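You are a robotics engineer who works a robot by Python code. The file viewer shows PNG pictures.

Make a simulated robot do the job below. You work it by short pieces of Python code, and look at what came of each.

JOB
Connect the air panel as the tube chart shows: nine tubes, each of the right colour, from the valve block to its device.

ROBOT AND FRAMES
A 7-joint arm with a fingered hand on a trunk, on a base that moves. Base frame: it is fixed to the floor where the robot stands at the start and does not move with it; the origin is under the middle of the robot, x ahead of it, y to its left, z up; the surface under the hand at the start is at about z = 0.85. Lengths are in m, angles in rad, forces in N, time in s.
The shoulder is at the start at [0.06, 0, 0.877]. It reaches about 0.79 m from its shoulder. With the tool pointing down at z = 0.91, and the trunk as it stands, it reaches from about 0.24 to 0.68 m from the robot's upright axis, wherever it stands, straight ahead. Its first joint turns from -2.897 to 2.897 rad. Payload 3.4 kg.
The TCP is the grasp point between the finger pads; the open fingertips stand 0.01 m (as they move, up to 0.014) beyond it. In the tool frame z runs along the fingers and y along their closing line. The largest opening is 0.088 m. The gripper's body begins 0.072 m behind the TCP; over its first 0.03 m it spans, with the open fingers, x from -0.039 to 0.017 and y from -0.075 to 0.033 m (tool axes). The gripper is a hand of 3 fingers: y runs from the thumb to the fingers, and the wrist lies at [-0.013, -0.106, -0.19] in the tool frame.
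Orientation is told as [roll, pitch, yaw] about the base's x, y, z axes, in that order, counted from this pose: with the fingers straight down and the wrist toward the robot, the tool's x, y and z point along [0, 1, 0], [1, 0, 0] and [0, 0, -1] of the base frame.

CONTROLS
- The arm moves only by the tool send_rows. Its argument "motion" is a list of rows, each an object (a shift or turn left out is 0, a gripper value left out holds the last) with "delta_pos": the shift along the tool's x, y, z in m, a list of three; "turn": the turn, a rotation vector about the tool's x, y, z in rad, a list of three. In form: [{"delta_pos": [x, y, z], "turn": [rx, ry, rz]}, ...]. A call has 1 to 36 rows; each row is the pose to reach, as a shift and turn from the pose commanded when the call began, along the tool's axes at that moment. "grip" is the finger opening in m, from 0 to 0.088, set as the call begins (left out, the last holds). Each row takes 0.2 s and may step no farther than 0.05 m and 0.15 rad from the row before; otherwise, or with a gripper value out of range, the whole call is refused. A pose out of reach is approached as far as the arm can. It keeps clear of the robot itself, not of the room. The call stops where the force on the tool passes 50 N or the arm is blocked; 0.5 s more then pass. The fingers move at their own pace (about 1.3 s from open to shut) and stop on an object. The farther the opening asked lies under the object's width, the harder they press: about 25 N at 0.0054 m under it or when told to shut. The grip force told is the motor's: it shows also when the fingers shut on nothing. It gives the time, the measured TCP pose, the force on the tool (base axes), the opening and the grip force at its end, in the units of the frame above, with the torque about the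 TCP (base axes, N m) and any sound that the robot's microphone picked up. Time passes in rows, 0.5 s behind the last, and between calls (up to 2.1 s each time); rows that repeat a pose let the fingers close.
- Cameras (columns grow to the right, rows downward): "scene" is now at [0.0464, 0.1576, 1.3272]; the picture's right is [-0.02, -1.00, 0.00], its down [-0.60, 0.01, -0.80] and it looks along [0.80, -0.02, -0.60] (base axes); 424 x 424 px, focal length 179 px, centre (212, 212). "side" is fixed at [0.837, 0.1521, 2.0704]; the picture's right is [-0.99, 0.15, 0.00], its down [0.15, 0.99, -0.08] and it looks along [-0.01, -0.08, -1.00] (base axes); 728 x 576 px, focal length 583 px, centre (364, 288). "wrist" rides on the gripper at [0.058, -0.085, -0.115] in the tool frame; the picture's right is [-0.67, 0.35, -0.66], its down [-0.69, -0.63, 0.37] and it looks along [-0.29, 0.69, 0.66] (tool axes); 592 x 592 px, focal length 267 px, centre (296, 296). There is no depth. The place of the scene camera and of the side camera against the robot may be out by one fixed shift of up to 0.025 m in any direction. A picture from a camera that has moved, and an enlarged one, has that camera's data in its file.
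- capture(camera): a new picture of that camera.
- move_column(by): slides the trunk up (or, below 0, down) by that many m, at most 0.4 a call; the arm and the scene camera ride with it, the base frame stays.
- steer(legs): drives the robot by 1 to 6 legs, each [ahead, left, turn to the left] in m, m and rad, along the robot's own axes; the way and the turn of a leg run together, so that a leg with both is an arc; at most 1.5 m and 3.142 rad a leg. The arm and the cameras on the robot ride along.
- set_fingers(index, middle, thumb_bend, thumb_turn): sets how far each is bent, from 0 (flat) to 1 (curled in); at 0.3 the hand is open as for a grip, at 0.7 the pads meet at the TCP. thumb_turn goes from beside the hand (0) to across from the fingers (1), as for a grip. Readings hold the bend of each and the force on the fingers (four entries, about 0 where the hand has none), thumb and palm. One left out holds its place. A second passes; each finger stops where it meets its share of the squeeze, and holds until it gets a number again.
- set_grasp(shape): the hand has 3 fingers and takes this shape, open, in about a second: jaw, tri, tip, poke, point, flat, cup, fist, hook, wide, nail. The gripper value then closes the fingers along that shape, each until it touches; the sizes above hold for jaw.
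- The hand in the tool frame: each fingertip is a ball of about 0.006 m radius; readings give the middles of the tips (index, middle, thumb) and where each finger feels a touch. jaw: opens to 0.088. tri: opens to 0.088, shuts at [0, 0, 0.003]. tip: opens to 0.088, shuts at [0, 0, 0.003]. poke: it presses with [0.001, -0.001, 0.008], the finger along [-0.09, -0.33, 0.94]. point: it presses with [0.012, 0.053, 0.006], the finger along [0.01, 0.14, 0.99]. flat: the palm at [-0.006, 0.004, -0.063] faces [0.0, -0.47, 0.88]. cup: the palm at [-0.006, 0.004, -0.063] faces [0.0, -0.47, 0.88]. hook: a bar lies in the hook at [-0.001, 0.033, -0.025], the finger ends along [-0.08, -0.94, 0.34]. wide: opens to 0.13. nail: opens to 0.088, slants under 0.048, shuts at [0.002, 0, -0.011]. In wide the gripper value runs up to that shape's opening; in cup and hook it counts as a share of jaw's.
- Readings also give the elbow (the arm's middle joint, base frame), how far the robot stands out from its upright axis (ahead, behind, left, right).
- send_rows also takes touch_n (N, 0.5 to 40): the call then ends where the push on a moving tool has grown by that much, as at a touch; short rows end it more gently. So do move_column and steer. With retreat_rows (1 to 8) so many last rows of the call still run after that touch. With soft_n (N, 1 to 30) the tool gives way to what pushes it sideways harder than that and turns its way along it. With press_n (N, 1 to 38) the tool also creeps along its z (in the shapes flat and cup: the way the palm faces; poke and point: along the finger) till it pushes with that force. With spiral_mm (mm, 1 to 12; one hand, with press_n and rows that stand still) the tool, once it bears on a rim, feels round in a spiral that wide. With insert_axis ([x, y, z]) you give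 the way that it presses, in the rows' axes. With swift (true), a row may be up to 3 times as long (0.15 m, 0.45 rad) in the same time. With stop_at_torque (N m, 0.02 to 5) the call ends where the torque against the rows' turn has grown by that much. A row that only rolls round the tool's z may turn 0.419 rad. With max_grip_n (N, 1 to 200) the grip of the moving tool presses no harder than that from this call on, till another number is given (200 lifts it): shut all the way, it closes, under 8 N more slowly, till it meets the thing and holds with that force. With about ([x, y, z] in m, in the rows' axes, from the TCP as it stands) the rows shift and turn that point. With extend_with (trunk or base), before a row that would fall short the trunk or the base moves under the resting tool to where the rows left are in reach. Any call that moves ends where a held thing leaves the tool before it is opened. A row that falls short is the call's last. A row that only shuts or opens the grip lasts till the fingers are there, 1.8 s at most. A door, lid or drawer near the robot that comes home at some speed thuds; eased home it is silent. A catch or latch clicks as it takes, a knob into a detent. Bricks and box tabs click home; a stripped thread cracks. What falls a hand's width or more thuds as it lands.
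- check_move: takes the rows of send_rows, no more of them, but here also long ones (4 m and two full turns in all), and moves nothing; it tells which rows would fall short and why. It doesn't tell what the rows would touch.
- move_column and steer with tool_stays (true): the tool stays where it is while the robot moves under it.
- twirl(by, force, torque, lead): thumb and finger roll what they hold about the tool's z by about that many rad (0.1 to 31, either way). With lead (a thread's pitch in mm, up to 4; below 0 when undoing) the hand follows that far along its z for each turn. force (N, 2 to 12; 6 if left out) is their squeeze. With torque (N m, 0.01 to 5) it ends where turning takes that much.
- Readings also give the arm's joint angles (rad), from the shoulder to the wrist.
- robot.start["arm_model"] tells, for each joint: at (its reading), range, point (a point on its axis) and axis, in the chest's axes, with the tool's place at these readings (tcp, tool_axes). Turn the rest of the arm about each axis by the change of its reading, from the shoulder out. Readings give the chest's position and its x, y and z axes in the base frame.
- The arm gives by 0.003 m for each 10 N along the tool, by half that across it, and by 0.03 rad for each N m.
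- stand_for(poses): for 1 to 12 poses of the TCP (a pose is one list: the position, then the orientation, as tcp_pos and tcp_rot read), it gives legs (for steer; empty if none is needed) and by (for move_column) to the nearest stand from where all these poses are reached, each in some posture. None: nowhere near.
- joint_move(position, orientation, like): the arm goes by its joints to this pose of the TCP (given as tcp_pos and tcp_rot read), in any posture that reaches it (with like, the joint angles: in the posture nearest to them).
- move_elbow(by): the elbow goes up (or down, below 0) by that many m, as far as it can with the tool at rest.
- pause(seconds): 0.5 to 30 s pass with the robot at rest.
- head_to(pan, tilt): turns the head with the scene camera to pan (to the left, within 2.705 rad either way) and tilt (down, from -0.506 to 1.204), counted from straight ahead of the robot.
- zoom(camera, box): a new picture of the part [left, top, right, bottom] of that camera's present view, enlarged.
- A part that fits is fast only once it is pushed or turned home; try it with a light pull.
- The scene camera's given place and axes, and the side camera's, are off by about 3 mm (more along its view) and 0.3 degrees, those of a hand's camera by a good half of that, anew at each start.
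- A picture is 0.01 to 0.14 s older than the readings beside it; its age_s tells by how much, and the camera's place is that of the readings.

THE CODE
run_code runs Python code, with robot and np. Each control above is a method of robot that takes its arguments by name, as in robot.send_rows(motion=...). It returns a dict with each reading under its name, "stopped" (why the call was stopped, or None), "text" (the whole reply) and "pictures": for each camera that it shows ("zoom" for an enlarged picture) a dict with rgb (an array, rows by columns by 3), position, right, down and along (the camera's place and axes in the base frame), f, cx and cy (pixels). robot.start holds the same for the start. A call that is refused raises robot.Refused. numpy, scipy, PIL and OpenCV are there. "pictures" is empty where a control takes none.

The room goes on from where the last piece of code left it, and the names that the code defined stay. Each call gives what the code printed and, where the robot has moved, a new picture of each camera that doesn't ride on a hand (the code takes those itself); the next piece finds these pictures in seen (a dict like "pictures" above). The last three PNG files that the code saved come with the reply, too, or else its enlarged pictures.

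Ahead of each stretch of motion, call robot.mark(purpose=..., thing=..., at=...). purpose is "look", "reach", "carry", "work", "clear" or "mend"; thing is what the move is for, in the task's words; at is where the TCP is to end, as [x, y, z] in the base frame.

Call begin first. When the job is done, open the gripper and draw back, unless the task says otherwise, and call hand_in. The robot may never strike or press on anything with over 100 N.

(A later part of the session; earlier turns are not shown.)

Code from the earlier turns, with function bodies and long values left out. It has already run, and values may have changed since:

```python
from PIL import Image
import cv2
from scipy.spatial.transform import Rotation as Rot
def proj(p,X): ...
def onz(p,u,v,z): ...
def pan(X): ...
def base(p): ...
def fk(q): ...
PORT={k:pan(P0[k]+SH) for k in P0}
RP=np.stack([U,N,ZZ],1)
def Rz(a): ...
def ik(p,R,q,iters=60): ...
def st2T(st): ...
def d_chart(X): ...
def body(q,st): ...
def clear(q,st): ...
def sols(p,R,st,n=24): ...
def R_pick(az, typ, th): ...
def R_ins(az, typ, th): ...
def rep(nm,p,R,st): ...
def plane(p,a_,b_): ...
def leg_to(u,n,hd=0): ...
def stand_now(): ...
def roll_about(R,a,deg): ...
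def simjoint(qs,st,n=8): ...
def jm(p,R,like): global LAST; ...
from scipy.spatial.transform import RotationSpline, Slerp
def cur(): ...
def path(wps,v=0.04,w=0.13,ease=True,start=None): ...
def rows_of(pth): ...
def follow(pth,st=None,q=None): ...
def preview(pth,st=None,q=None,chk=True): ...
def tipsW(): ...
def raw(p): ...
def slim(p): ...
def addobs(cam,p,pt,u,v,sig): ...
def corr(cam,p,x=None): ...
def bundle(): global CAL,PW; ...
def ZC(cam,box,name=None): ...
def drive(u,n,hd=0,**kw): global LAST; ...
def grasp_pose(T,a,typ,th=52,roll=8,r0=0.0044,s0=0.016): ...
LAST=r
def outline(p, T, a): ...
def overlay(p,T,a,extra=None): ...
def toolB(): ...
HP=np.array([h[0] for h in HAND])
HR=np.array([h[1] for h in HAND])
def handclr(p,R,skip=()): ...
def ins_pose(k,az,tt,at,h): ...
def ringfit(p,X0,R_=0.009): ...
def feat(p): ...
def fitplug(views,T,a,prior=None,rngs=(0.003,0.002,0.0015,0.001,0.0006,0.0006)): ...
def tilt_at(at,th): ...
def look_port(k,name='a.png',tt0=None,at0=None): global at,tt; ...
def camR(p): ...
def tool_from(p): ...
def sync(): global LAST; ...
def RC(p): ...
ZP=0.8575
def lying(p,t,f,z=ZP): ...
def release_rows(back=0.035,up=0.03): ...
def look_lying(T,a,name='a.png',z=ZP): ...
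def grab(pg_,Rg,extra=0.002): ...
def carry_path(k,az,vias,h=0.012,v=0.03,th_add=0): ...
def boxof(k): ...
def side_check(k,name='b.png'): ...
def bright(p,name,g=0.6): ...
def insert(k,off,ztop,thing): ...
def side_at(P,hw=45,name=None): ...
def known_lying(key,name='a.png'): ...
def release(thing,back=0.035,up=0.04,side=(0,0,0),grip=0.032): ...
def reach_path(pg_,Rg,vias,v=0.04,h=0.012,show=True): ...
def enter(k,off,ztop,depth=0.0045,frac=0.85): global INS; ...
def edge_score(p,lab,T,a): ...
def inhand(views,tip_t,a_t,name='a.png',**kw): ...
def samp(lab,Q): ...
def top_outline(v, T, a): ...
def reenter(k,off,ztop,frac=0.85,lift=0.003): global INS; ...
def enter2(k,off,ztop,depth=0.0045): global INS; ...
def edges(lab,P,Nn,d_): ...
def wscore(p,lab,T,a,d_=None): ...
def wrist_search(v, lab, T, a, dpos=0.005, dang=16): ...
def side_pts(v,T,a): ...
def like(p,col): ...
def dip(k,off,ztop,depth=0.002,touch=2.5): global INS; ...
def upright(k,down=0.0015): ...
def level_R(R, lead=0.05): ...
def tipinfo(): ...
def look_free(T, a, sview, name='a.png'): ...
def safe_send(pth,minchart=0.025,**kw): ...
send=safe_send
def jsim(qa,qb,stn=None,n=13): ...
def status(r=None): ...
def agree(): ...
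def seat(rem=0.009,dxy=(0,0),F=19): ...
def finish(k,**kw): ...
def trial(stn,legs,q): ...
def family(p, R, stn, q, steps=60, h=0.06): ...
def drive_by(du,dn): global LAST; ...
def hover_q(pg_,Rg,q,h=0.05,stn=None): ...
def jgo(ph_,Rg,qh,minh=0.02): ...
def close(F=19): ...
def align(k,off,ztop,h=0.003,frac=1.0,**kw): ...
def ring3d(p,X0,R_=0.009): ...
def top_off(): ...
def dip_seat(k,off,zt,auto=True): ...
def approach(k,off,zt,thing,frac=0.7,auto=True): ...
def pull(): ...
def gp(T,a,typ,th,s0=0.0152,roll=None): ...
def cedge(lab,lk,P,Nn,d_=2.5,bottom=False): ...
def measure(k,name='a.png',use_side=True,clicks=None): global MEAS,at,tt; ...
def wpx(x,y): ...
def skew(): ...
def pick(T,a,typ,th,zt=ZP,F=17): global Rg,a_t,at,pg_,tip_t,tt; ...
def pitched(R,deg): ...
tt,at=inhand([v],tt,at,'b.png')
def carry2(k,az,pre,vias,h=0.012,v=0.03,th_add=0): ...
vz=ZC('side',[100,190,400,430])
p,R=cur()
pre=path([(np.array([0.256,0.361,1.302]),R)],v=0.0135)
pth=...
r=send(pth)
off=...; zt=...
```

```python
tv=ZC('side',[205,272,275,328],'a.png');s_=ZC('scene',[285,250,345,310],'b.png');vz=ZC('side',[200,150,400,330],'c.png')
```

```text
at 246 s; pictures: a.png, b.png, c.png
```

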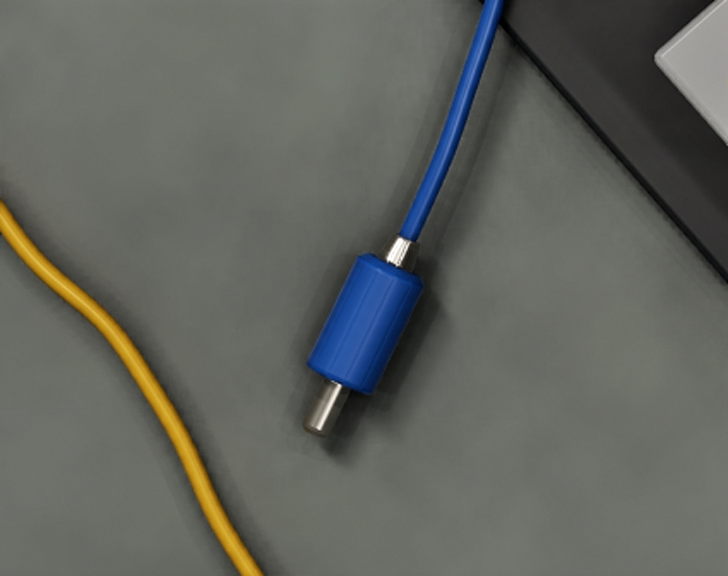

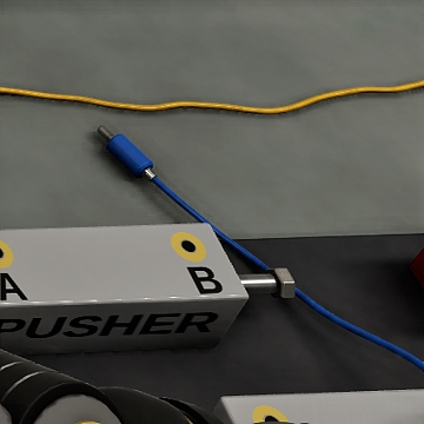

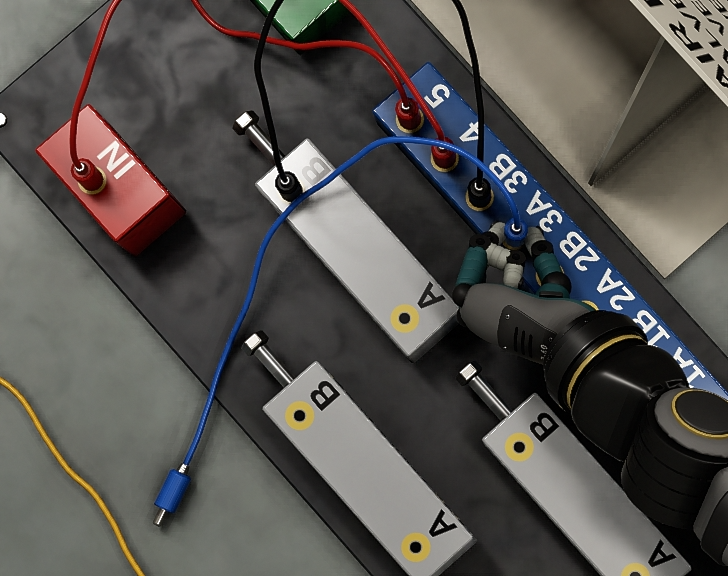

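```python
T,a=lying(tv,(313,433),(408,239));Image.fromarray(overlay(tv,base(T),RP@a)).save('a.png')
for th in (48,52,56,60):
    print(th,[handclr(*gp(T,a,'B',th,roll=r_)[:2]) for r_ in (-1,-5)])
# how the real hand looks against the model, seen from the scene camera
p,R=cur();s_=ZC('scene',[270,285,370,385]);im=np.ascontiguousarray((255*(s_['rgb']/255.)**0.7).astype(np.uint8));im=cv2.resize(im,None,fx=2,fy=2,interpolation=cv2.INTER_CUBIC)
for X,r in zip(HP,HR):
    Xb=base(p+R@X);c=proj(s_,Xb)*2;d=(Xb-np.array(s_['position']))@np.array(s_['along']);cv2.circle(im,(int(c[0]),int(c[1])),int(2*r*s_['f']/d),(0,255,0),1)
Image.fromarray(im).save('b.png')
```

```text
clicks [0.1878 0.2974 0.8575] len 0.0436 az 112.9 | fit [0.1877 0.2973 0.8575] az 113.4
48 [(-0.0136, 'pusher', 10), (-0.0091, 'pusher', 10)]
52 [(-0.0095, 'pusher', 10), (-0.0051, 'pusher', 10)]
56 [(-0.0045, 'pusher', 10), (-0.0003, 'pusher', 10)]
60 [(0.0011, 'pusher', 10), (0.005, 'pusher', 10)]
at 246 s; pictures: a.png, b.png
```

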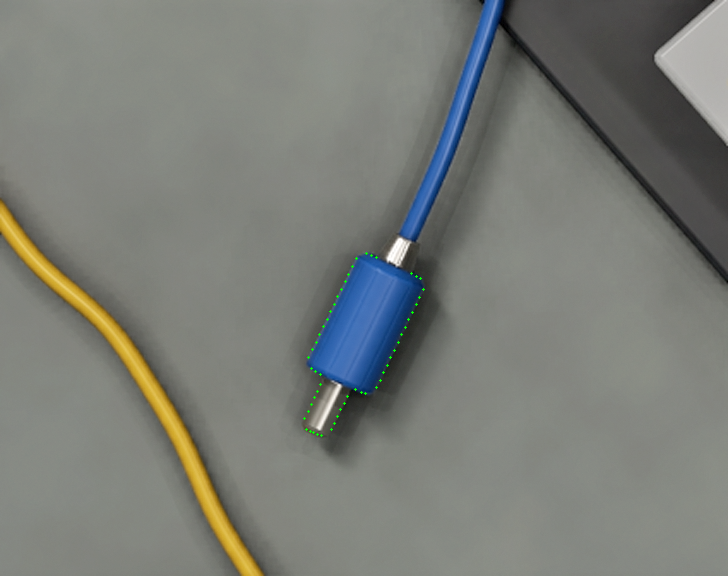

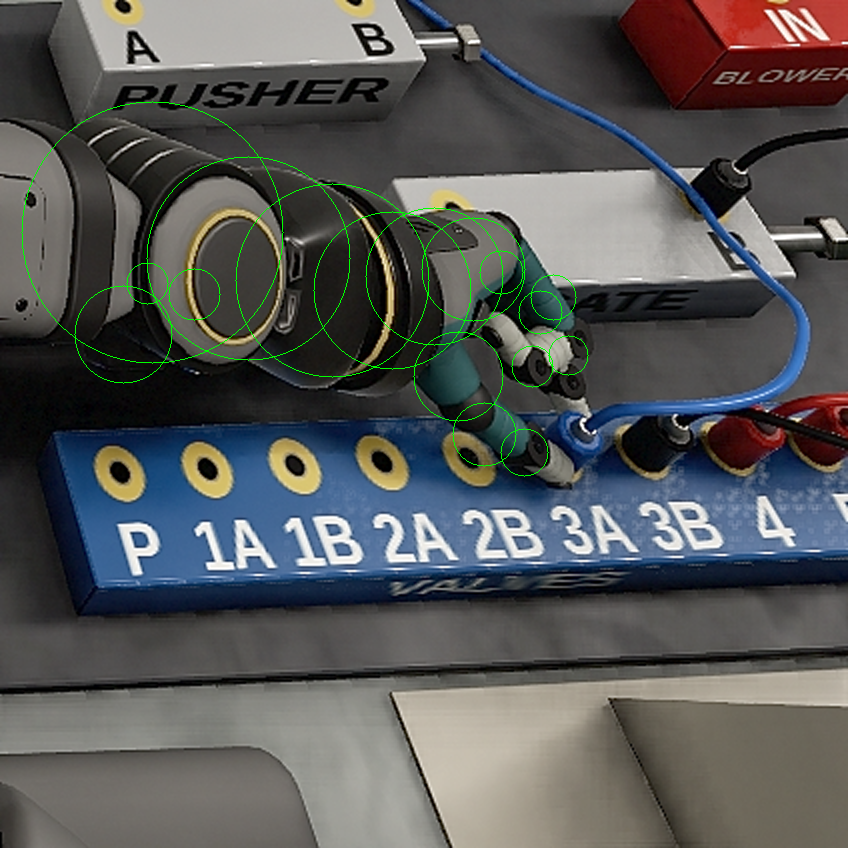

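```python
t_,Rt_,pts_,ax_=fk(np.array(LAST['joint angles']));W_t=Rt_.T@(pts_[5]-t_);d7=Rt_.T@ax_[6];print(W_t,d7,Rt_.T@(pts_[6]-t_))
d7=d7*np.sign(d7[2]);e1=np.array([1.,0,0]);e1-=d7*(e1@d7);e1/=np.linalg.norm(e1);e2=np.cross(d7,e1)
def disc(L,r,n=36): 
    ph=np.linspace(0,2*np.pi,n,endpoint=False);return W_t+d7*L+r*(np.outer(np.cos(ph),e1)+np.outer(np.sin(ph),e2))
p,R=cur();vs=side_at(p+R@[-0.01,-0.04,-0.1],50)
for v_,nm,sc in ((vs,'a.png',1),(s_,'b.png',2)):
    im=np.ascontiguousarray((255*(v_['rgb']/255.)**0.55).astype(np.uint8));im=cv2.resize(im,None,fx=sc,fy=sc,interpolation=cv2.INTER_CUBIC)
    for (L,r,col) in ((0.08,0.034,(255,0,0)),(0.10,0.034,(0,255,0)),(0.11,0.030,(0,255,255))):
        for X in disc(L,r):
            c=proj(v_,base(p+R@X))*sc;cv2.circle(im,(int(c[0]),int(c[1])),2,col,-1)
    Image.fromarray(im).save(nm)
```

```text
[-0.0126 -0.1059 -0.1898] [0.     0.6018 0.7986] [-0.0127 -0.0638 -0.1339]
at 246 s; pictures: a.png, b.png
```

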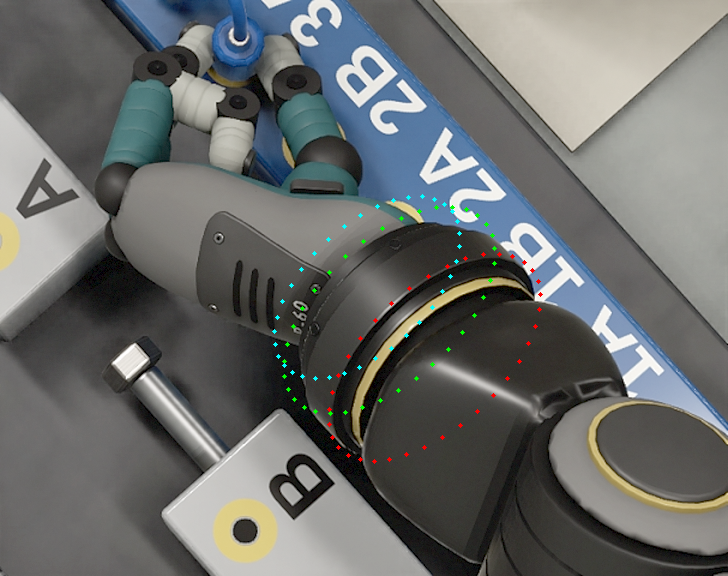

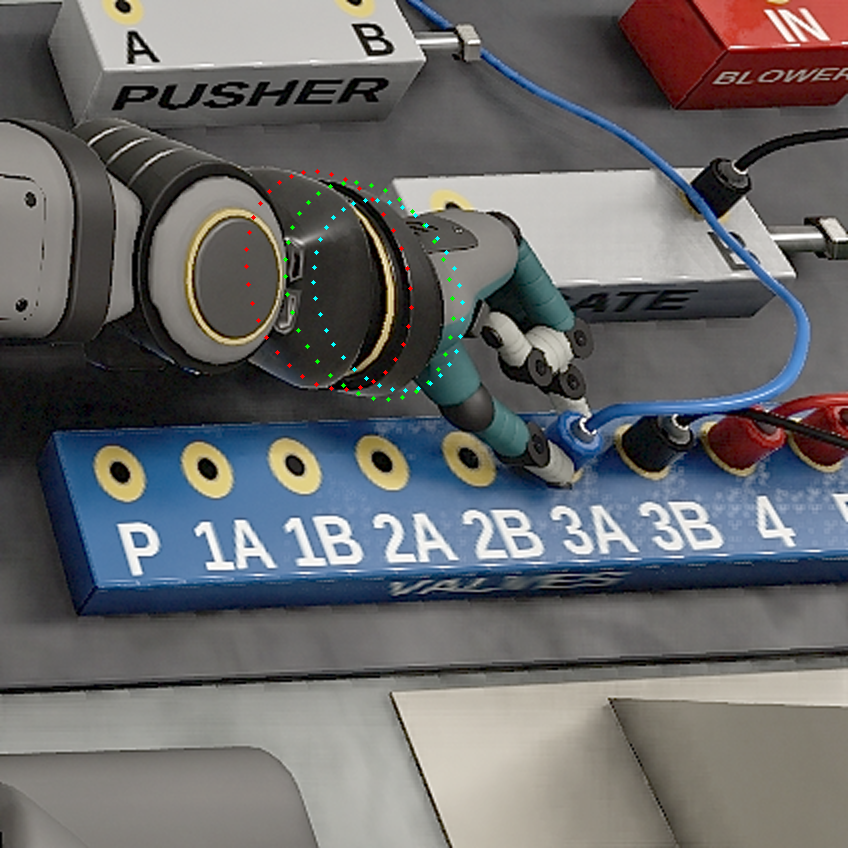

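```python
FL=np.vstack([disc(L,0.033,48) for L in (0.03,0.04,0.05,0.06,0.07,0.08,0.088,0.096)]+[disc(0.1,0.030,48)]+[disc(L,0.022,24) for L in (0.105,0.115)])
HP0,HR0=HP.copy(),HR.copy()
keep=[0,1,2,3,4,5,6,7]
HP=np.vstack([HP0[:8],[[-0.005,0.008,-0.066],[-0.005,-0.01,-0.08],[-0.005,-0.028,-0.094],HP0[11],HP0[12]],HP0[13:],FL]);HR=np.r_[HR0[:8],[0.019,0.019,0.019,0.02,0.03],HR0[13:],np.zeros(len(FL))]
for th in (50,53,56,59):
    print(th,[handclr(*gp(T,a,'B',th,roll=r_)[:2]) for r_ in (-1,-4)])
for th in (56,59,62):
    _,_,t1,a1=gp(T,a,'B',th)
    print(th,[(az,handclr(*ins_pose('GA',az,t1,a1,-0.016),skip=['gate'])) for az in (-30,-38,-45,-52,-60)])
```

```text
50 [(0.0, 'pusher', 488), (0.0, 'pusher', 488)]
53 [(0.0014, 'pusher', 488), (0.0038, 'pusher', 488)]
56 [(0.0053, 'pusher', 488), (0.0077, 'pusher', 488)]
59 [(0.009, 'pusher', 488), (0.0114, 'pusher', 488)]
56 [(-30, (0.0104, 'tamp', 14)), (-38, (0.0104, 'tamp', 14)), (-45, (0.0133, 'pusher', 5)), (-52, (0.0129, 'pusher', 5)), (-60, (0.007, 'pusher', 14))]
59 [(-30, (0.0032, 'tamp', 14)), (-38, (0.0032, 'tamp', 14)), (-45, (0.011, 'tamp', 14)), (-52, (0.0106, 'pusher', 5)), (-60, (0.0042, 'pusher', 14))]
62 [(-30, (-0.0041, 'tamp', 14)), (-38, (-0.0041, 'tamp', 14)), (-45, (0.0063, 'tamp', 14)), (-52, (0.0084, 'pusher', 5)), (-60, (0.0032, 'pusher', 14))]
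at 246 s; pictures: none, as the robot has not moved
```

```python
def rel_reach(thing,thing2,pg_,Rg,vias,grip=0.026,back=0.035,up=0.04,h=0.013,go=True,v=0.04):
    # let go, draw back and flow on into the next reach
    rel,st0,pb_=release_rows(back,up);R=st0[1];sl=Slerp([0,1],Rot.from_matrix([R,Rg]))
    wps=[(pb_,R)]+[(np.array(x[:3]),sl(x[3]).as_matrix()) for x in vias]+[(pg_+[0,0,0.045]-0.015*Rg[:,2],Rg),(pg_+[0,0,h],Rg)]
    pth=path(wps,v=v,start=st0);f=follow(rel+pth+[(pg_,Rg)])
    print(len(pth),'rows ok',all(x[1] for x in f),'chart %.3f'%min(x[2] for x in f),'hand',min(handclr(*x) for x in pth[2:]),'at grasp',handclr(pg_,Rg),'q',f[-1][0].round(2),'maxdq %.2f'%np.abs(np.diff([x[0] for x in f],axis=0)).max(),'elbow',body(f[-1][0],stand_now())[2][3].round(2))
    return rel,pth,f
ROLL=-2.0;th=55
pg_,Rg,tip_t,a_t=gp(T,a,'B',th)
release('blue tube at VALVE 3A',grip=0.026)
pth=reach_path(pg_,Rg,[(0.16,0.10,1.005,0.35),(0.19,0.22,0.985,0.85)],h=0.013)
f=follow(pth)
for (P,Q),x in list(zip(pth,f))[::2]: print(P.round(3),x[0].round(2),'%.3f'%x[2],handclr(P,Q))
```

```text
t 247.7 | tcp [0.1483 0.0215 0.9706] F [ 0.5  0.8 -1.1] w 0.0271 gf 0.1 q [-1.14  1.42 -1.43  2.46  0.87  0.36 -0.3 ] chest 1.119 clr 0.128
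16 rows ok True chart 0.109 hand (0.0178, 'pusher', 488) at grasp (0.0048, 'pusher', 488) q [ 0.01  1.1  -0.78  1.72  2.37  0.6  -1.02] maxdq 0.24 elbow [-0.07  0.04  1.22]
[0.15  0.03  0.977] [-1.12  1.37 -1.48  2.44  0.87  0.38 -0.32] 0.135 (0.0598, 'plug3A', 0)
[0.154 0.064 0.997] [-1.03  1.19 -1.59  2.35  0.91  0.42 -0.36] 0.131 (0.0873, 'plug3A', 0)
[0.16  0.099 1.005] [-0.93  1.02 -1.61  2.25  0.98  0.45 -0.37] 0.128 (0.0979, 'pusher', 3)
[0.167 0.135 1.003] [-0.79  0.86 -1.53  2.16  1.09  0.43 -0.39] 0.125 (0.0918, 'pusher', 3)
[0.177 0.172 0.998] [-0.58  0.72 -1.35  2.07  1.25  0.4  -0.46] 0.118 (0.086, 'pusher', 0)
[0.187 0.209 0.988] [-0.31  0.65 -1.1   1.98  1.53  0.4  -0.62] 0.109 (0.0768, 'pusher', 0)
[0.2   0.252 0.947] [-0.07  0.81 -0.88  1.84  1.97  0.5  -0.84] 0.110 (0.0549, 'pusher', 0)
[0.2   0.272 0.886] [ 0.    1.02 -0.79  1.75  2.28  0.58 -0.97] 0.113 (0.0251, 'pusher', 2)
at 248 s; pictures: scene, side
```

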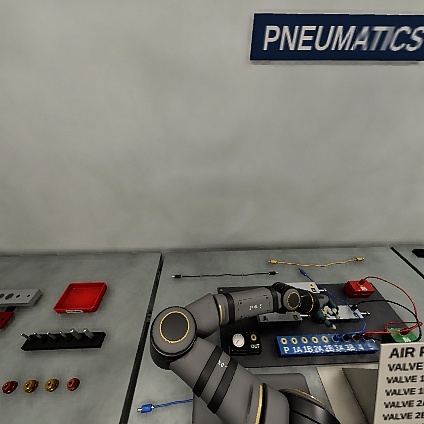

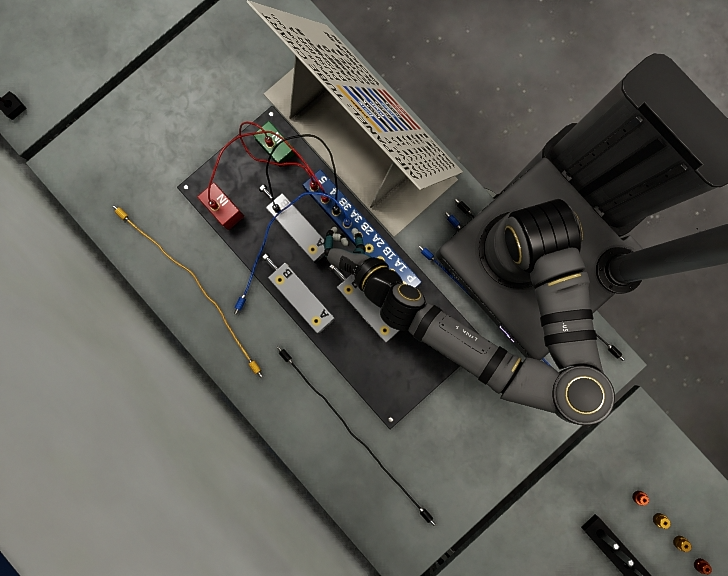

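```python
robot.mark(purpose='reach',thing='free end of the blue tube, for GATE A',at=list(base(pg_)))
send(pth,grip=0.027)
Tw,aw=look_lying(T,a)
p,R=cur();v=side_at(p+[0,-0.03,0.02],45,'b.png');print(handclr(p,R))
```

```text
t 251.4 | tcp [0.1963 0.2735 0.871 ] F [-0.3 -0.5  0.6] w 0.0271 gf 0.0 q [-0.02  1.08 -0.81  1.73  2.33  0.61 -0.98] chest 1.118 clr 0.113
wrist fit [0.1882 0.2977 0.8575] d [ 0.0004  0.0004 -0.    ] az 113.2 [-0.3942  0.919   0.0045]
(0.0143, 'pusher', 488)
at 251 s; pictures: scene, side, a.png, b.png
```

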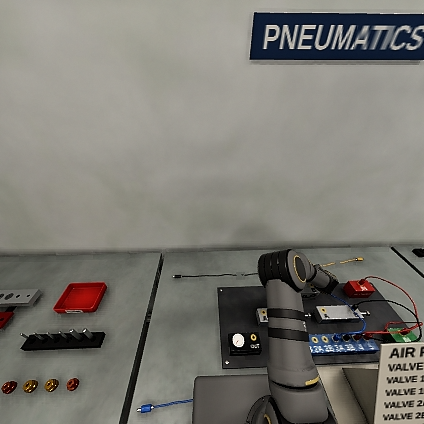

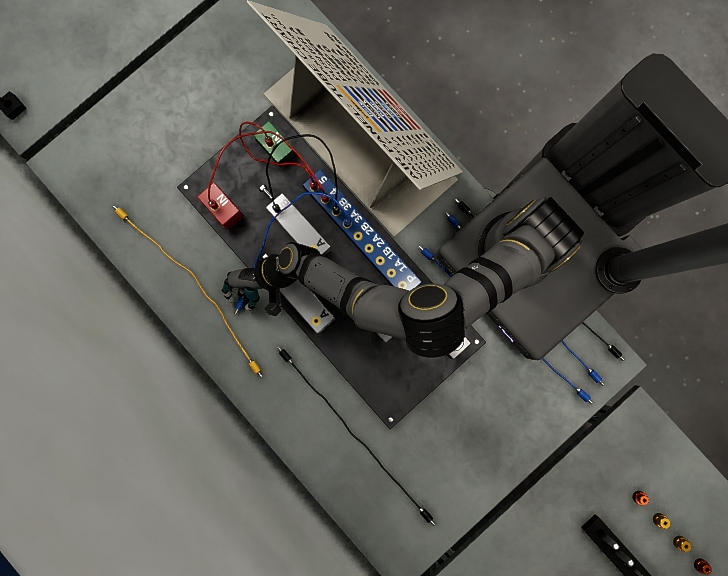

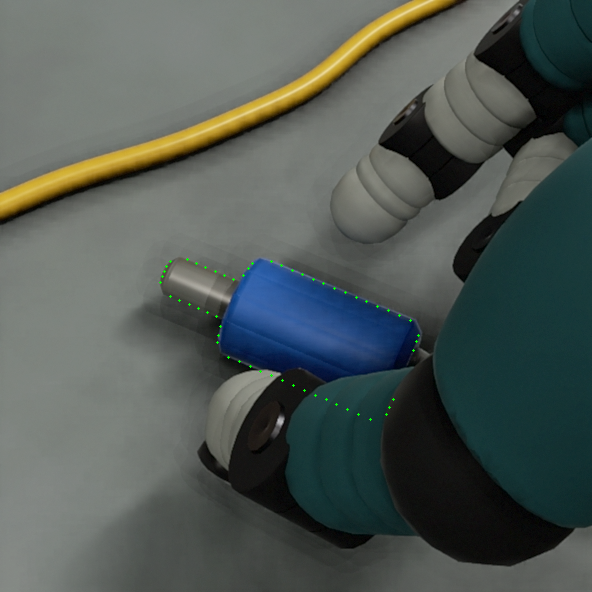

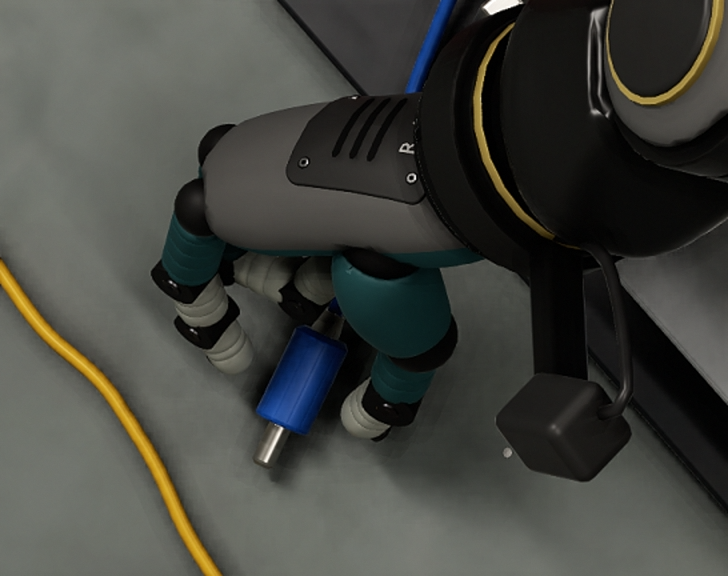

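```python
def pick(T,a,typ,th,zt=ZP,F=12):
    global tt,at,pg_,Rg,tip_t,a_t
    pg_,Rg,tip_t,a_t=gp(T,a,typ,th);grab(pg_,Rg)
    if max(tipsW()[[0,2]][:,2])<zt+0.0032:
        r=close(F);v=ZC('wrist',[225,305,325,405]);tt,at=inhand([v],tip_t,a_t);d,s=skew()
        return d>0.0205 and abs(s)<0.003
    print('TOO HIGH');return False
ok=pick((T+Tw)/2,a,'B',th);print(ok)
pth=carry_path('GA',-47,[(0.199,0.268,0.905,0.02),(0.195,0.21,0.985,0.3),(0.183,0.13,1.0,0.75)],th_add=1)
```

```text
t 253.2 | tcp [0.2007 0.2727 0.8603] F [-0.7 -0.6  0.2] w 0.0281 gf 0.0 q [-0.01  1.11 -0.81  1.72  2.37  0.61 -0.99] chest 1.118 clr 0.112
   > stopped in row 5: the force on the tool changed by as much as was asked; the commanded pose now lies on the ro
tips z [np.float64(0.8572), np.float64(0.86)]
t 255.2 | tcp [0.1997 0.2718 0.863 ] F [-0.1  0.3  0.9] w 0.0105 gf 12.0 q [-0.01  1.11 -0.81  1.72  2.37  0.61 -0.99] chest 1.118 clr 0.112
   > mean force: [0.06, -0.14, 0.14]
[[0.0006, 0.0104, 0.0029], [-0.0077, -0.0031, -0.0458], [-0.0001, -0.0107, 0.0013]]
score 11.3 tip_t [ 0.0213 -0.0013  0.0181] a_t [ 0.8371 -0.067   0.543 ] theta 57.0 tip(panel) [0.1868 0.2964 0.8582] axis [-0.4542  0.8902  0.0346]
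tip distance 0.0212 radial skew 0.0010 axial -0.0015 gf 12.0 touch [[-0.0004, 0.0073, 0.0039], None, [0.0001, -0.0072, 0.0028]]
True
GA -47 17 rows ok True chart 0.114 hand (0.0328, 'pusher', 2) seat (0.0133, 'tamp', 14) q [-0.94  1.67 -1.29  2.07  0.7   0.49  0.07] maxdq 0.30
at 255 s; pictures: scene, side, a.png
```

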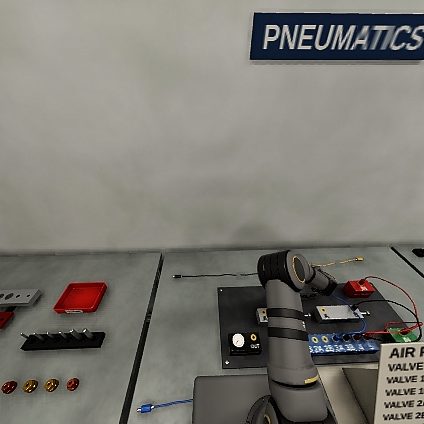

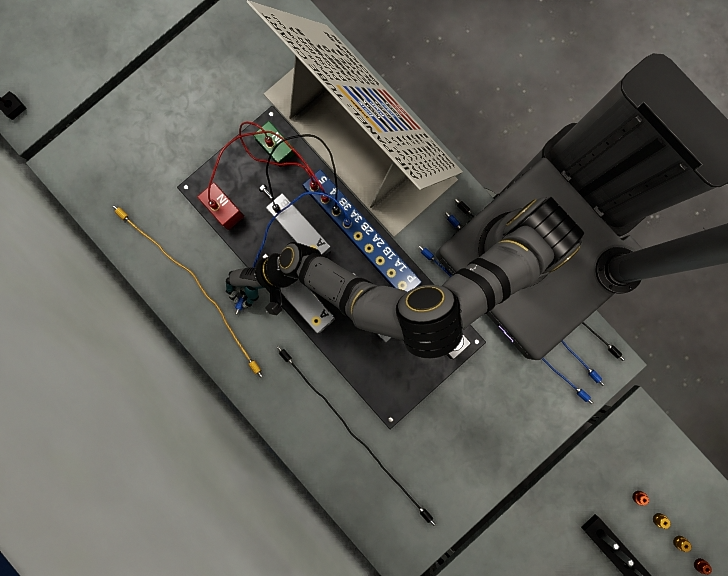

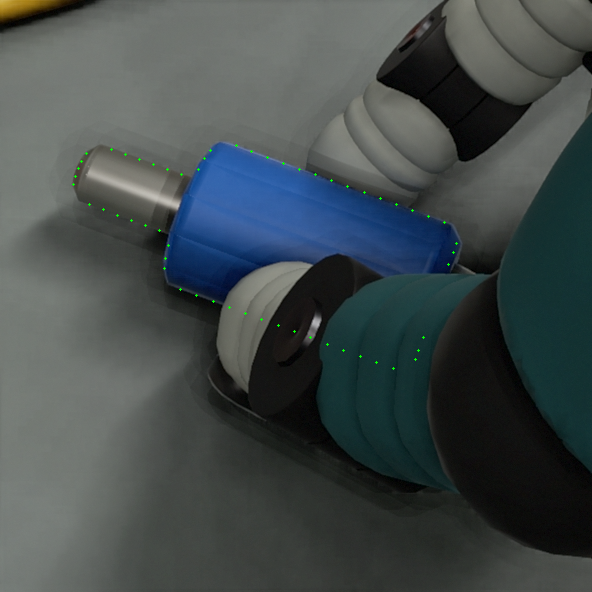

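```python
p,R=cur();print(p,tipsW()[[0,2]][:,2],handclr(p+[0,0,-0.0035],R))
```

```text
[0.199  0.2715 0.8609] [0.8585 0.8601] (0.0021, 'pusher', 488)
at 255 s; pictures: none, as the robot has not moved
```

```python
robot.mark(purpose='mend',thing='blue plug: pinch at its middle',at=list(base(p+[0,0,-0.002])))
r=send([(p+[0,0,-0.0003],R),(p+[0,0,-0.0012],R),(p+[0,0,-0.0022],R)],grip=0.019);print(tipsW()[[0,2]][:,2])
r=close(12);v=ZC('wrist',[225,305,325,405]);tt,at=inhand([v],tip_t,a_t);skew();print(tipsW()[[0,2]][:,2])
ft=np.array(LAST['fingertips']);print('radial offset',(tt-(ft[0]+ft[2])/2)@np.array([-at[2],0,at[0]]))
pth=carry_path('GA',-47,[(0.199,0.268,0.905,0.02),(0.195,0.21,0.985,0.3),(0.183,0.13,1.0,0.75)],th_add=1)
f=follow(pth)
for (P,Q),x in list(zip(pth,f))[::2]: print(P.round(3),x[0].round(2),'%.3f'%x[2],handclr(P,Q))
```

```text
t 257.8 | tcp [0.1992 0.2736 0.861 ] F [ 0.2 -0.6  1.4] w 0.0195 gf 0.1 q [-0.01  1.11 -0.81  1.72  2.37  0.61 -1.  ] chest 1.118 clr 0.113
[0.8572 0.8581]
t 259.7 | tcp [0.199  0.2734 0.8605] F [0.2 0.6 0.5] w 0.0109 gf 5.2 q [-0.01  1.11 -0.8   1.72  2.37  0.61 -1.  ] chest 1.118 clr 0.112
   > mean force: [-0.03, 0.02, 0.9]
[[0.0014, 0.0094, 0.0042], [-0.0073, -0.0016, -0.0482], [-0.0002, -0.0143, 0.0016]]
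score 11.6 tip_t [ 0.0225 -0.004   0.0153] a_t [ 0.8255 -0.092   0.5569] theta 56.0 tip(panel) [0.1842 0.2962 0.8595] axis [-0.4772  0.8786  0.0185]
tip distance 0.0239 radial skew 0.0013 axial -0.0028 gf 5.2 touch [[0.001, 0.0057, 0.004], None, [0.0004, -0.0086, 0.002]]
[0.8561 0.8581]
radial offset -0.0019110649068833556
GA -47 17 rows ok True chart 0.114 hand (0.0316, 'pusher', 2) seat (0.012, 'tamp', 14) q [-0.94  1.68 -1.29  2.08  0.73  0.46  0.08] maxdq 0.30
[0.199 0.272 0.873] [-0.03  1.07 -0.82  1.75  2.33  0.6  -0.98] 0.114 (0.0186, 'pusher', 488)
[0.199 0.26  0.929] [-0.09  0.86 -0.87  1.81  1.98  0.45 -0.83] 0.122 (0.0474, 'pusher', 1)
[0.196 0.226 0.974] [-0.27  0.72 -1.03  1.89  1.39  0.34 -0.47] 0.128 (0.0654, 'pusher', 0)
[0.193 0.195 0.99 ] [-0.51  0.82 -1.28  1.94  1.09  0.39 -0.25] 0.138 (0.0774, 'pusher', 0)
[0.189 0.167 0.996] [-0.66  0.98 -1.43  1.98  0.93  0.45 -0.17] 0.138 (0.0831, 'pusher', 0)
[0.185 0.141 1.   ] [-0.78  1.15 -1.5   2.03  0.81  0.48 -0.13] 0.138 (0.0865, 'pusher', 0)
[0.18  0.112 0.995] [-0.88  1.32 -1.51  2.1   0.72  0.49 -0.11] 0.138 (0.0843, 'pusher', 3)
[0.176 0.09  0.97 ] [-0.96  1.54 -1.43  2.14  0.67  0.48 -0.04] 0.138 (0.0575, 'pusher', 14)
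[0.176 0.089 0.939] [-0.95  1.62 -1.35  2.11  0.7   0.47  0.02] 0.138 (0.0322, 'pusher', 14)
at 260 s; pictures: scene, side, a.png
```

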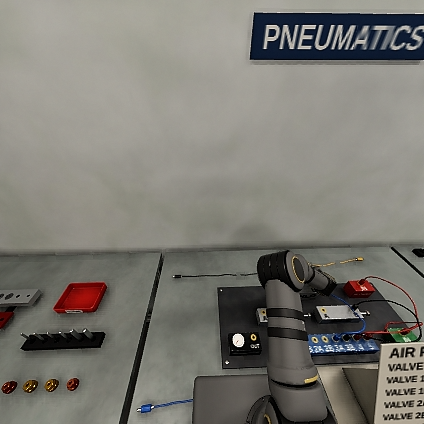

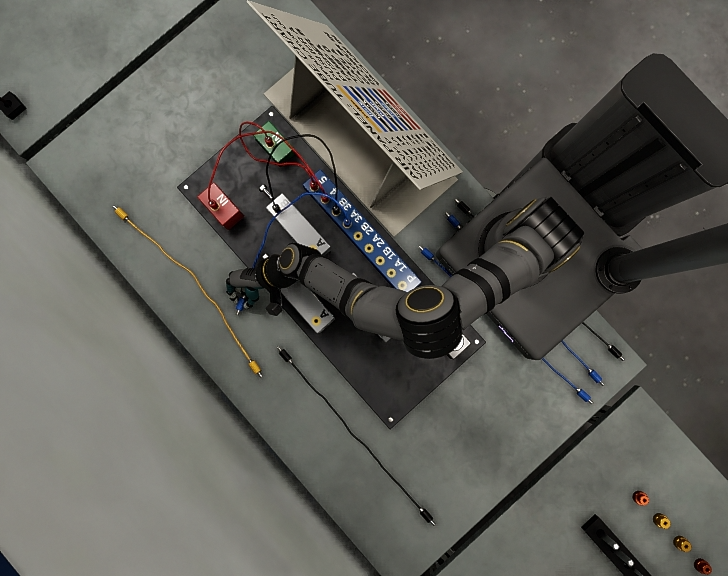

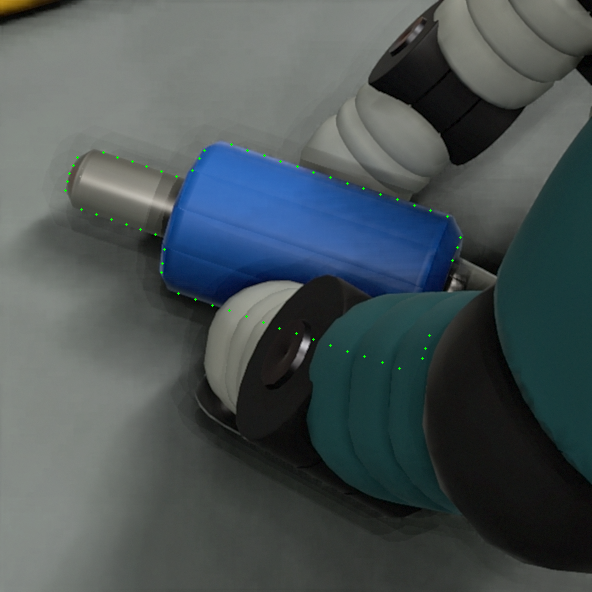

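```python
robot.mark(purpose='carry',thing='blue tube to GATE A',at=list(base(pth[-1][0])))
r=send(pth,grip=0.0,max_grip_n=14);skew()
if not r['stopped']: off,zt=measure('GA')
```

```text
t 264.2 | tcp [0.1739 0.0885 0.9411] F [ 0.2  0.3 -0.4] w 0.0098 gf 6.4 q [-0.94  1.62 -1.35  2.11  0.7   0.47  0.02] chest 1.120 clr 0.141
tip distance 0.0237 radial skew 0.0019 axial -0.0001 gf 6.4 touch [[0.0, 0.0071, 0.0029], None, [-0.0002, -0.0083, 0.0019]]
wrist only: score 12.2 ring-tip [-0.0016  0.0011 -0.016 ] axis [ 0.0996  0.0197 -0.9948]
side: top score 1.16 depth 0.0021 lateral 0.0004; bottom score 0.47 dd 0.0006
joint: ring-tip [-0.0044  0.0018 -0.0158] axis [ 0.119   0.0148 -0.9928] theta 52.8 ring [0.1753 0.0892 0.8987] ft [[-0.0007, 0.0101, 0.0036], [0.0003, -0.0135, 0.002]]
at 264 s; pictures: scene, side, a.png
```

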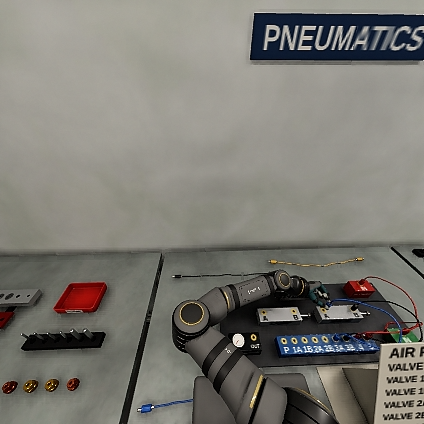

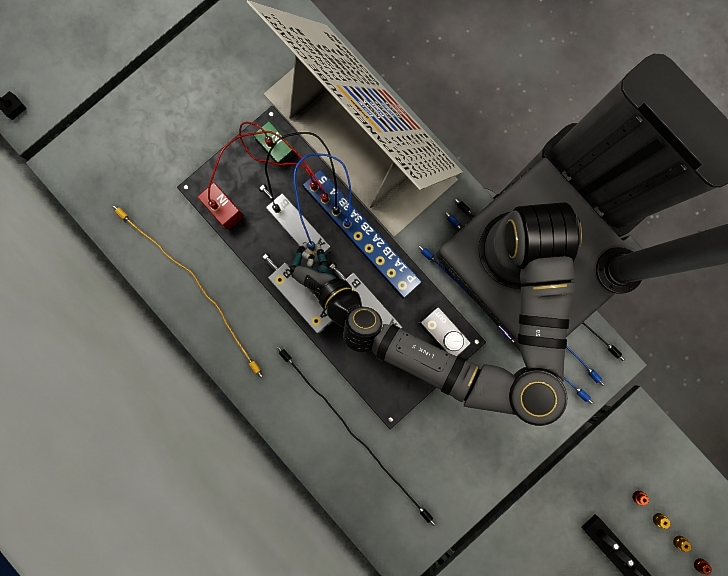

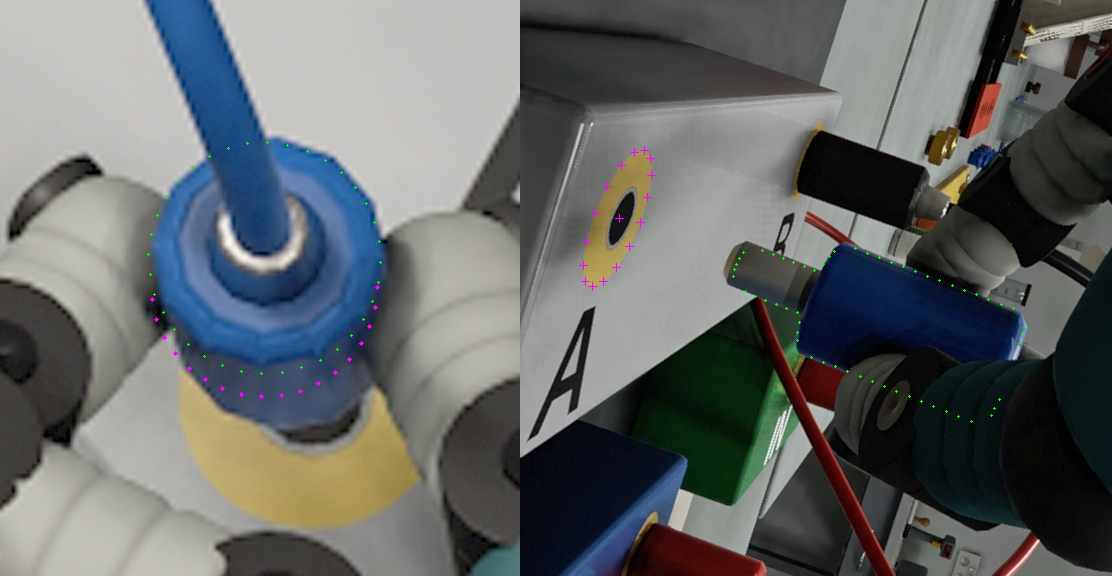

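```python
tt,at=MEAS['tt0'],MEAS['at0']
off,zt=measure('GA',clicks=((268,249),(281,318)))
```

```text
wrist only: score 12.1 ring-tip [-0.0013  0.0007 -0.0159] axis [ 0.0734  0.0532 -0.9959]
side: top score 1.15 depth 0.0017 lateral 0.0006; bottom score -1.12 dd -0.0018
joint: ring-tip [-0.0004  0.0004 -0.0159] axis [ 0.0063  0.0702 -0.9975] theta 59.5 ring [0.1753 0.0891 0.8987] ft [[-0.0007, 0.0101, 0.0036], [0.0003, -0.0135, 0.002]]
at 264 s; pictures: a.png
```

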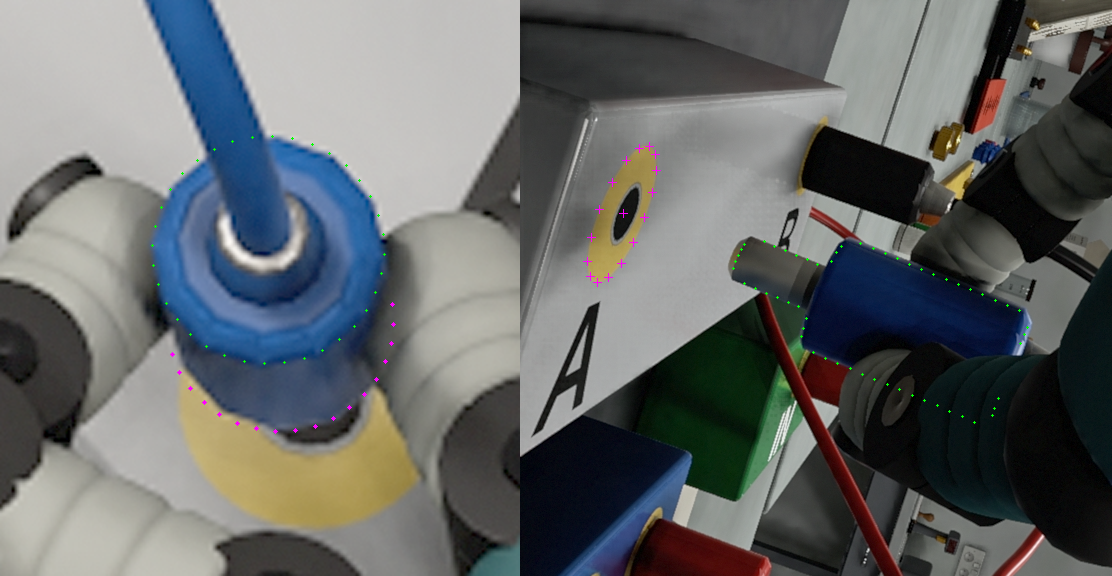

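```python
robot.mark(purpose='work',thing='blue tube into GATE A',at=list(base(PORT['GA']+[0,0,0.0135])))
align('GA',off,zt,0.004,0.7,grip=0.0,max_grip_n=14);off,zt=measure('GA','b.png');print(agree());skew()
```

```text
seat clearance (0.0132, 'tamp', 14)
t 265.1 | tcp [0.1761 0.0899 0.929 ] F [-0.3  0.1  0.1] w 0.0098 gf 6.1 q [-0.92  1.65 -1.33  2.07  0.69  0.5   0.02] chest 1.120 clr 0.141
wrist only: score 12.8 ring-tip [-0.0032  0.0006 -0.0051] axis [ 0.0849 -0.0134 -0.9963]
side: top score 1.11 depth 0.0009 lateral 0.0003; bottom score 0.57 dd 0.0022
joint: ring-tip [-0.007   0.0016 -0.0051] axis [ 0.1617 -0.0329 -0.9863] theta 51.1 ring [0.1746 0.088  0.8969] ft [[-0.0007, 0.0101, 0.0036], [0.0003, -0.0135, 0.002]]
0.0039031925316533453
tip distance 0.0237 radial skew 0.0019 axial -0.0002 gf 6.1 touch [[0.0001, 0.0067, 0.0023], None, [-0.0001, -0.008, 0.0015]]
at 265 s; pictures: scene, side, b.png
```

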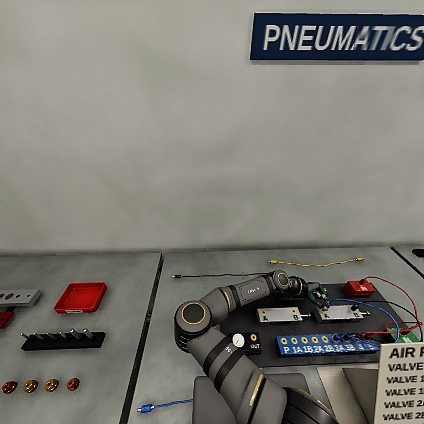

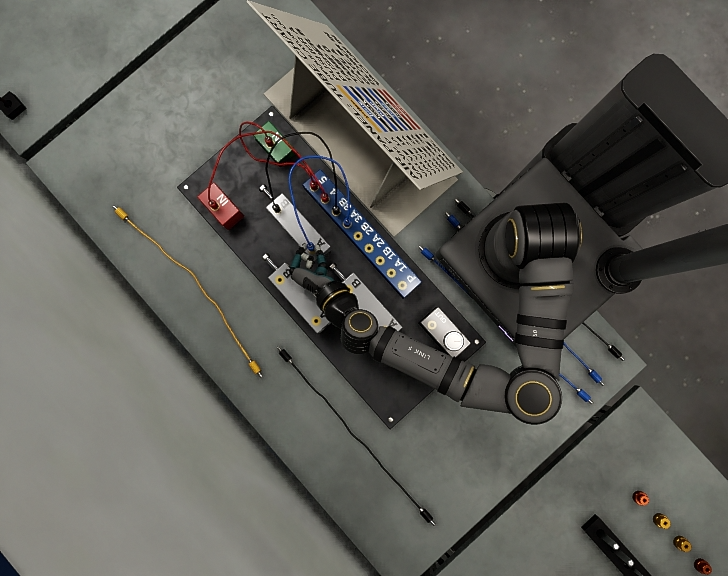

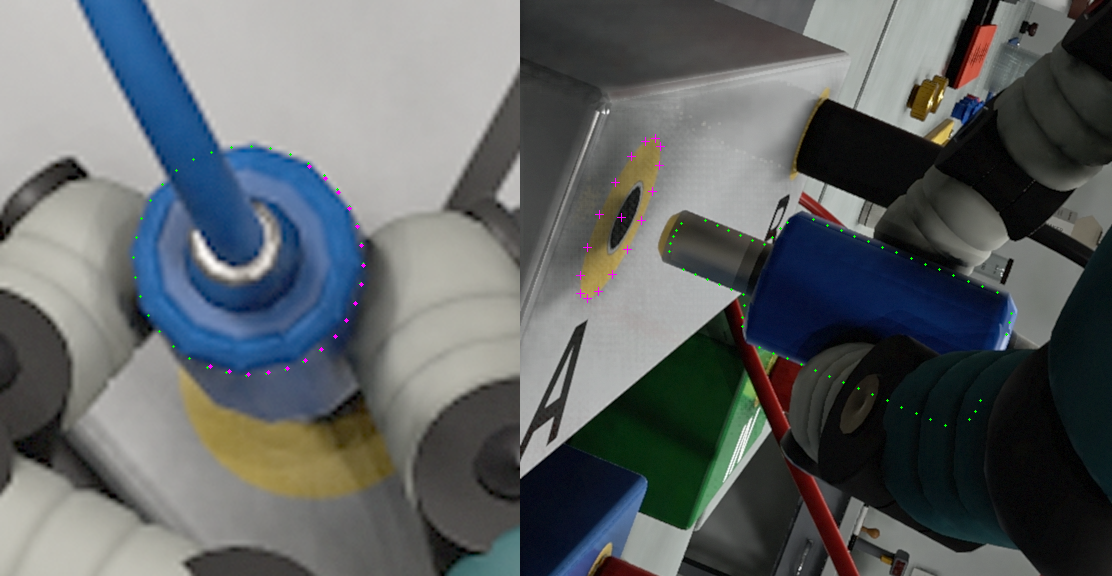

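```python
tt,at=MEAS['tt0'],MEAS['at0']
off,zt=measure('GA','b.png',clicks=((249,257),(276,311)))
```

```text
wrist only: score 12.9 ring-tip [-0.0028  0.0003 -0.0051] axis [ 0.0762 -0.0023 -0.9971]
side: top score 1.12 depth 0.0011 lateral 0.0003; bottom score -0.62 dd -0.0018
joint: ring-tip [-0.0014 -0.     -0.0051] axis [ 0.0093  0.0147 -0.9998] theta 59.1 ring [0.1747 0.088  0.8969] ft [[-0.0007, 0.0101, 0.0036], [0.0003, -0.0135, 0.002]]
at 265 s; pictures: b.png
```

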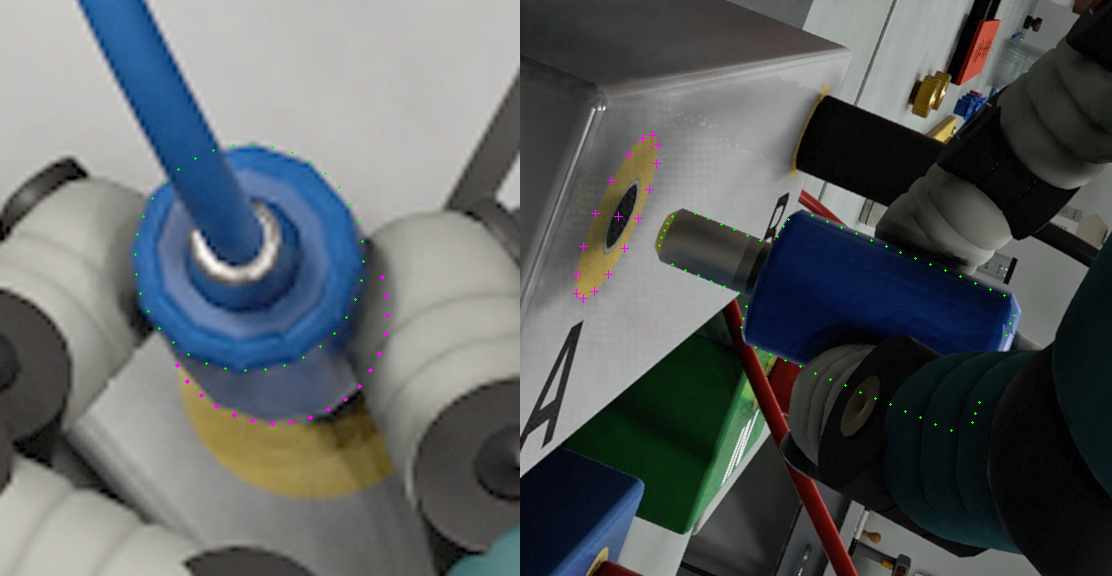

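```python
dip_seat('GA',off+[0,0.0002,0],0.8975);skew()
```

```text
t 267.8 | tcp [0.175  0.0903 0.9227] F [ 1.1 -0.1  2. ] w 0.0085 gf 11.5 q [-0.92  1.66 -1.32  2.06  0.69  0.5   0.04] chest 1.120 clr 0.141
   > stopped in row 9: the force on the tool changed by as much as was asked; the commanded pose now lies on the ro
depth 0.0006 [[0.0028, 0.0094, 0.0042], [-0.0067, -0.0015, -0.0502], [0.0004, -0.012, 0.0026]]
   thumb-index dz 0.0016 mid y -0.0013 mid [0.1746 0.0892 0.9214]
wrist only: score 11.2 ring-tip [ 0.0004 -0.0006  0.0038] axis [-0.112   0.0115 -0.9936]
side: top score 1.11 depth -0.0033 lateral 0.0005; bottom score 0.48 dd 0.0058
joint: ring-tip [-0.0044  0.0006  0.004 ] axis [ 0.1025 -0.0419 -0.9938] theta 53.1 ring [0.1729 0.0897 0.8999] ft [[0.0028, 0.0094, 0.0042], [0.0004, -0.012, 0.0026]]
lateral 0.0005 depth 0.0038 top [-0.0007 -0.0009]
t 270.4 | tcp [0.1734 0.0903 0.9107] F [ 2.6  0.8 10.4] w 0.0074 gf 18.7 q [-0.93  1.69 -1.3   2.05  0.7   0.5   0.07] chest 1.120 clr 0.141
   > heard: snap
   thumb-index dz 0.0013 mid y 0.0001 mid [0.1744 0.0891 0.9121]
sank 0.0119
t 271.5 | tcp [0.1727 0.0898 0.9162] F [ 2.5 -0.6 -5.6] w 0.0079 gf 19.0 q [-0.93  1.67 -1.3   2.05  0.69  0.5   0.06] chest 1.120 clr 0.140
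   > mean force: [0.64, -2.09, -5.85]
SEATED GA pull -5.6
tip distance 0.0206 radial skew 0.0015 axial -0.0010 gf 19.0 touch [[0.0025, 0.0065, 0.0025], None, [0.0025, -0.0076, 0.0024]]
at 272 s; pictures: scene, side, c.png, a.png
```

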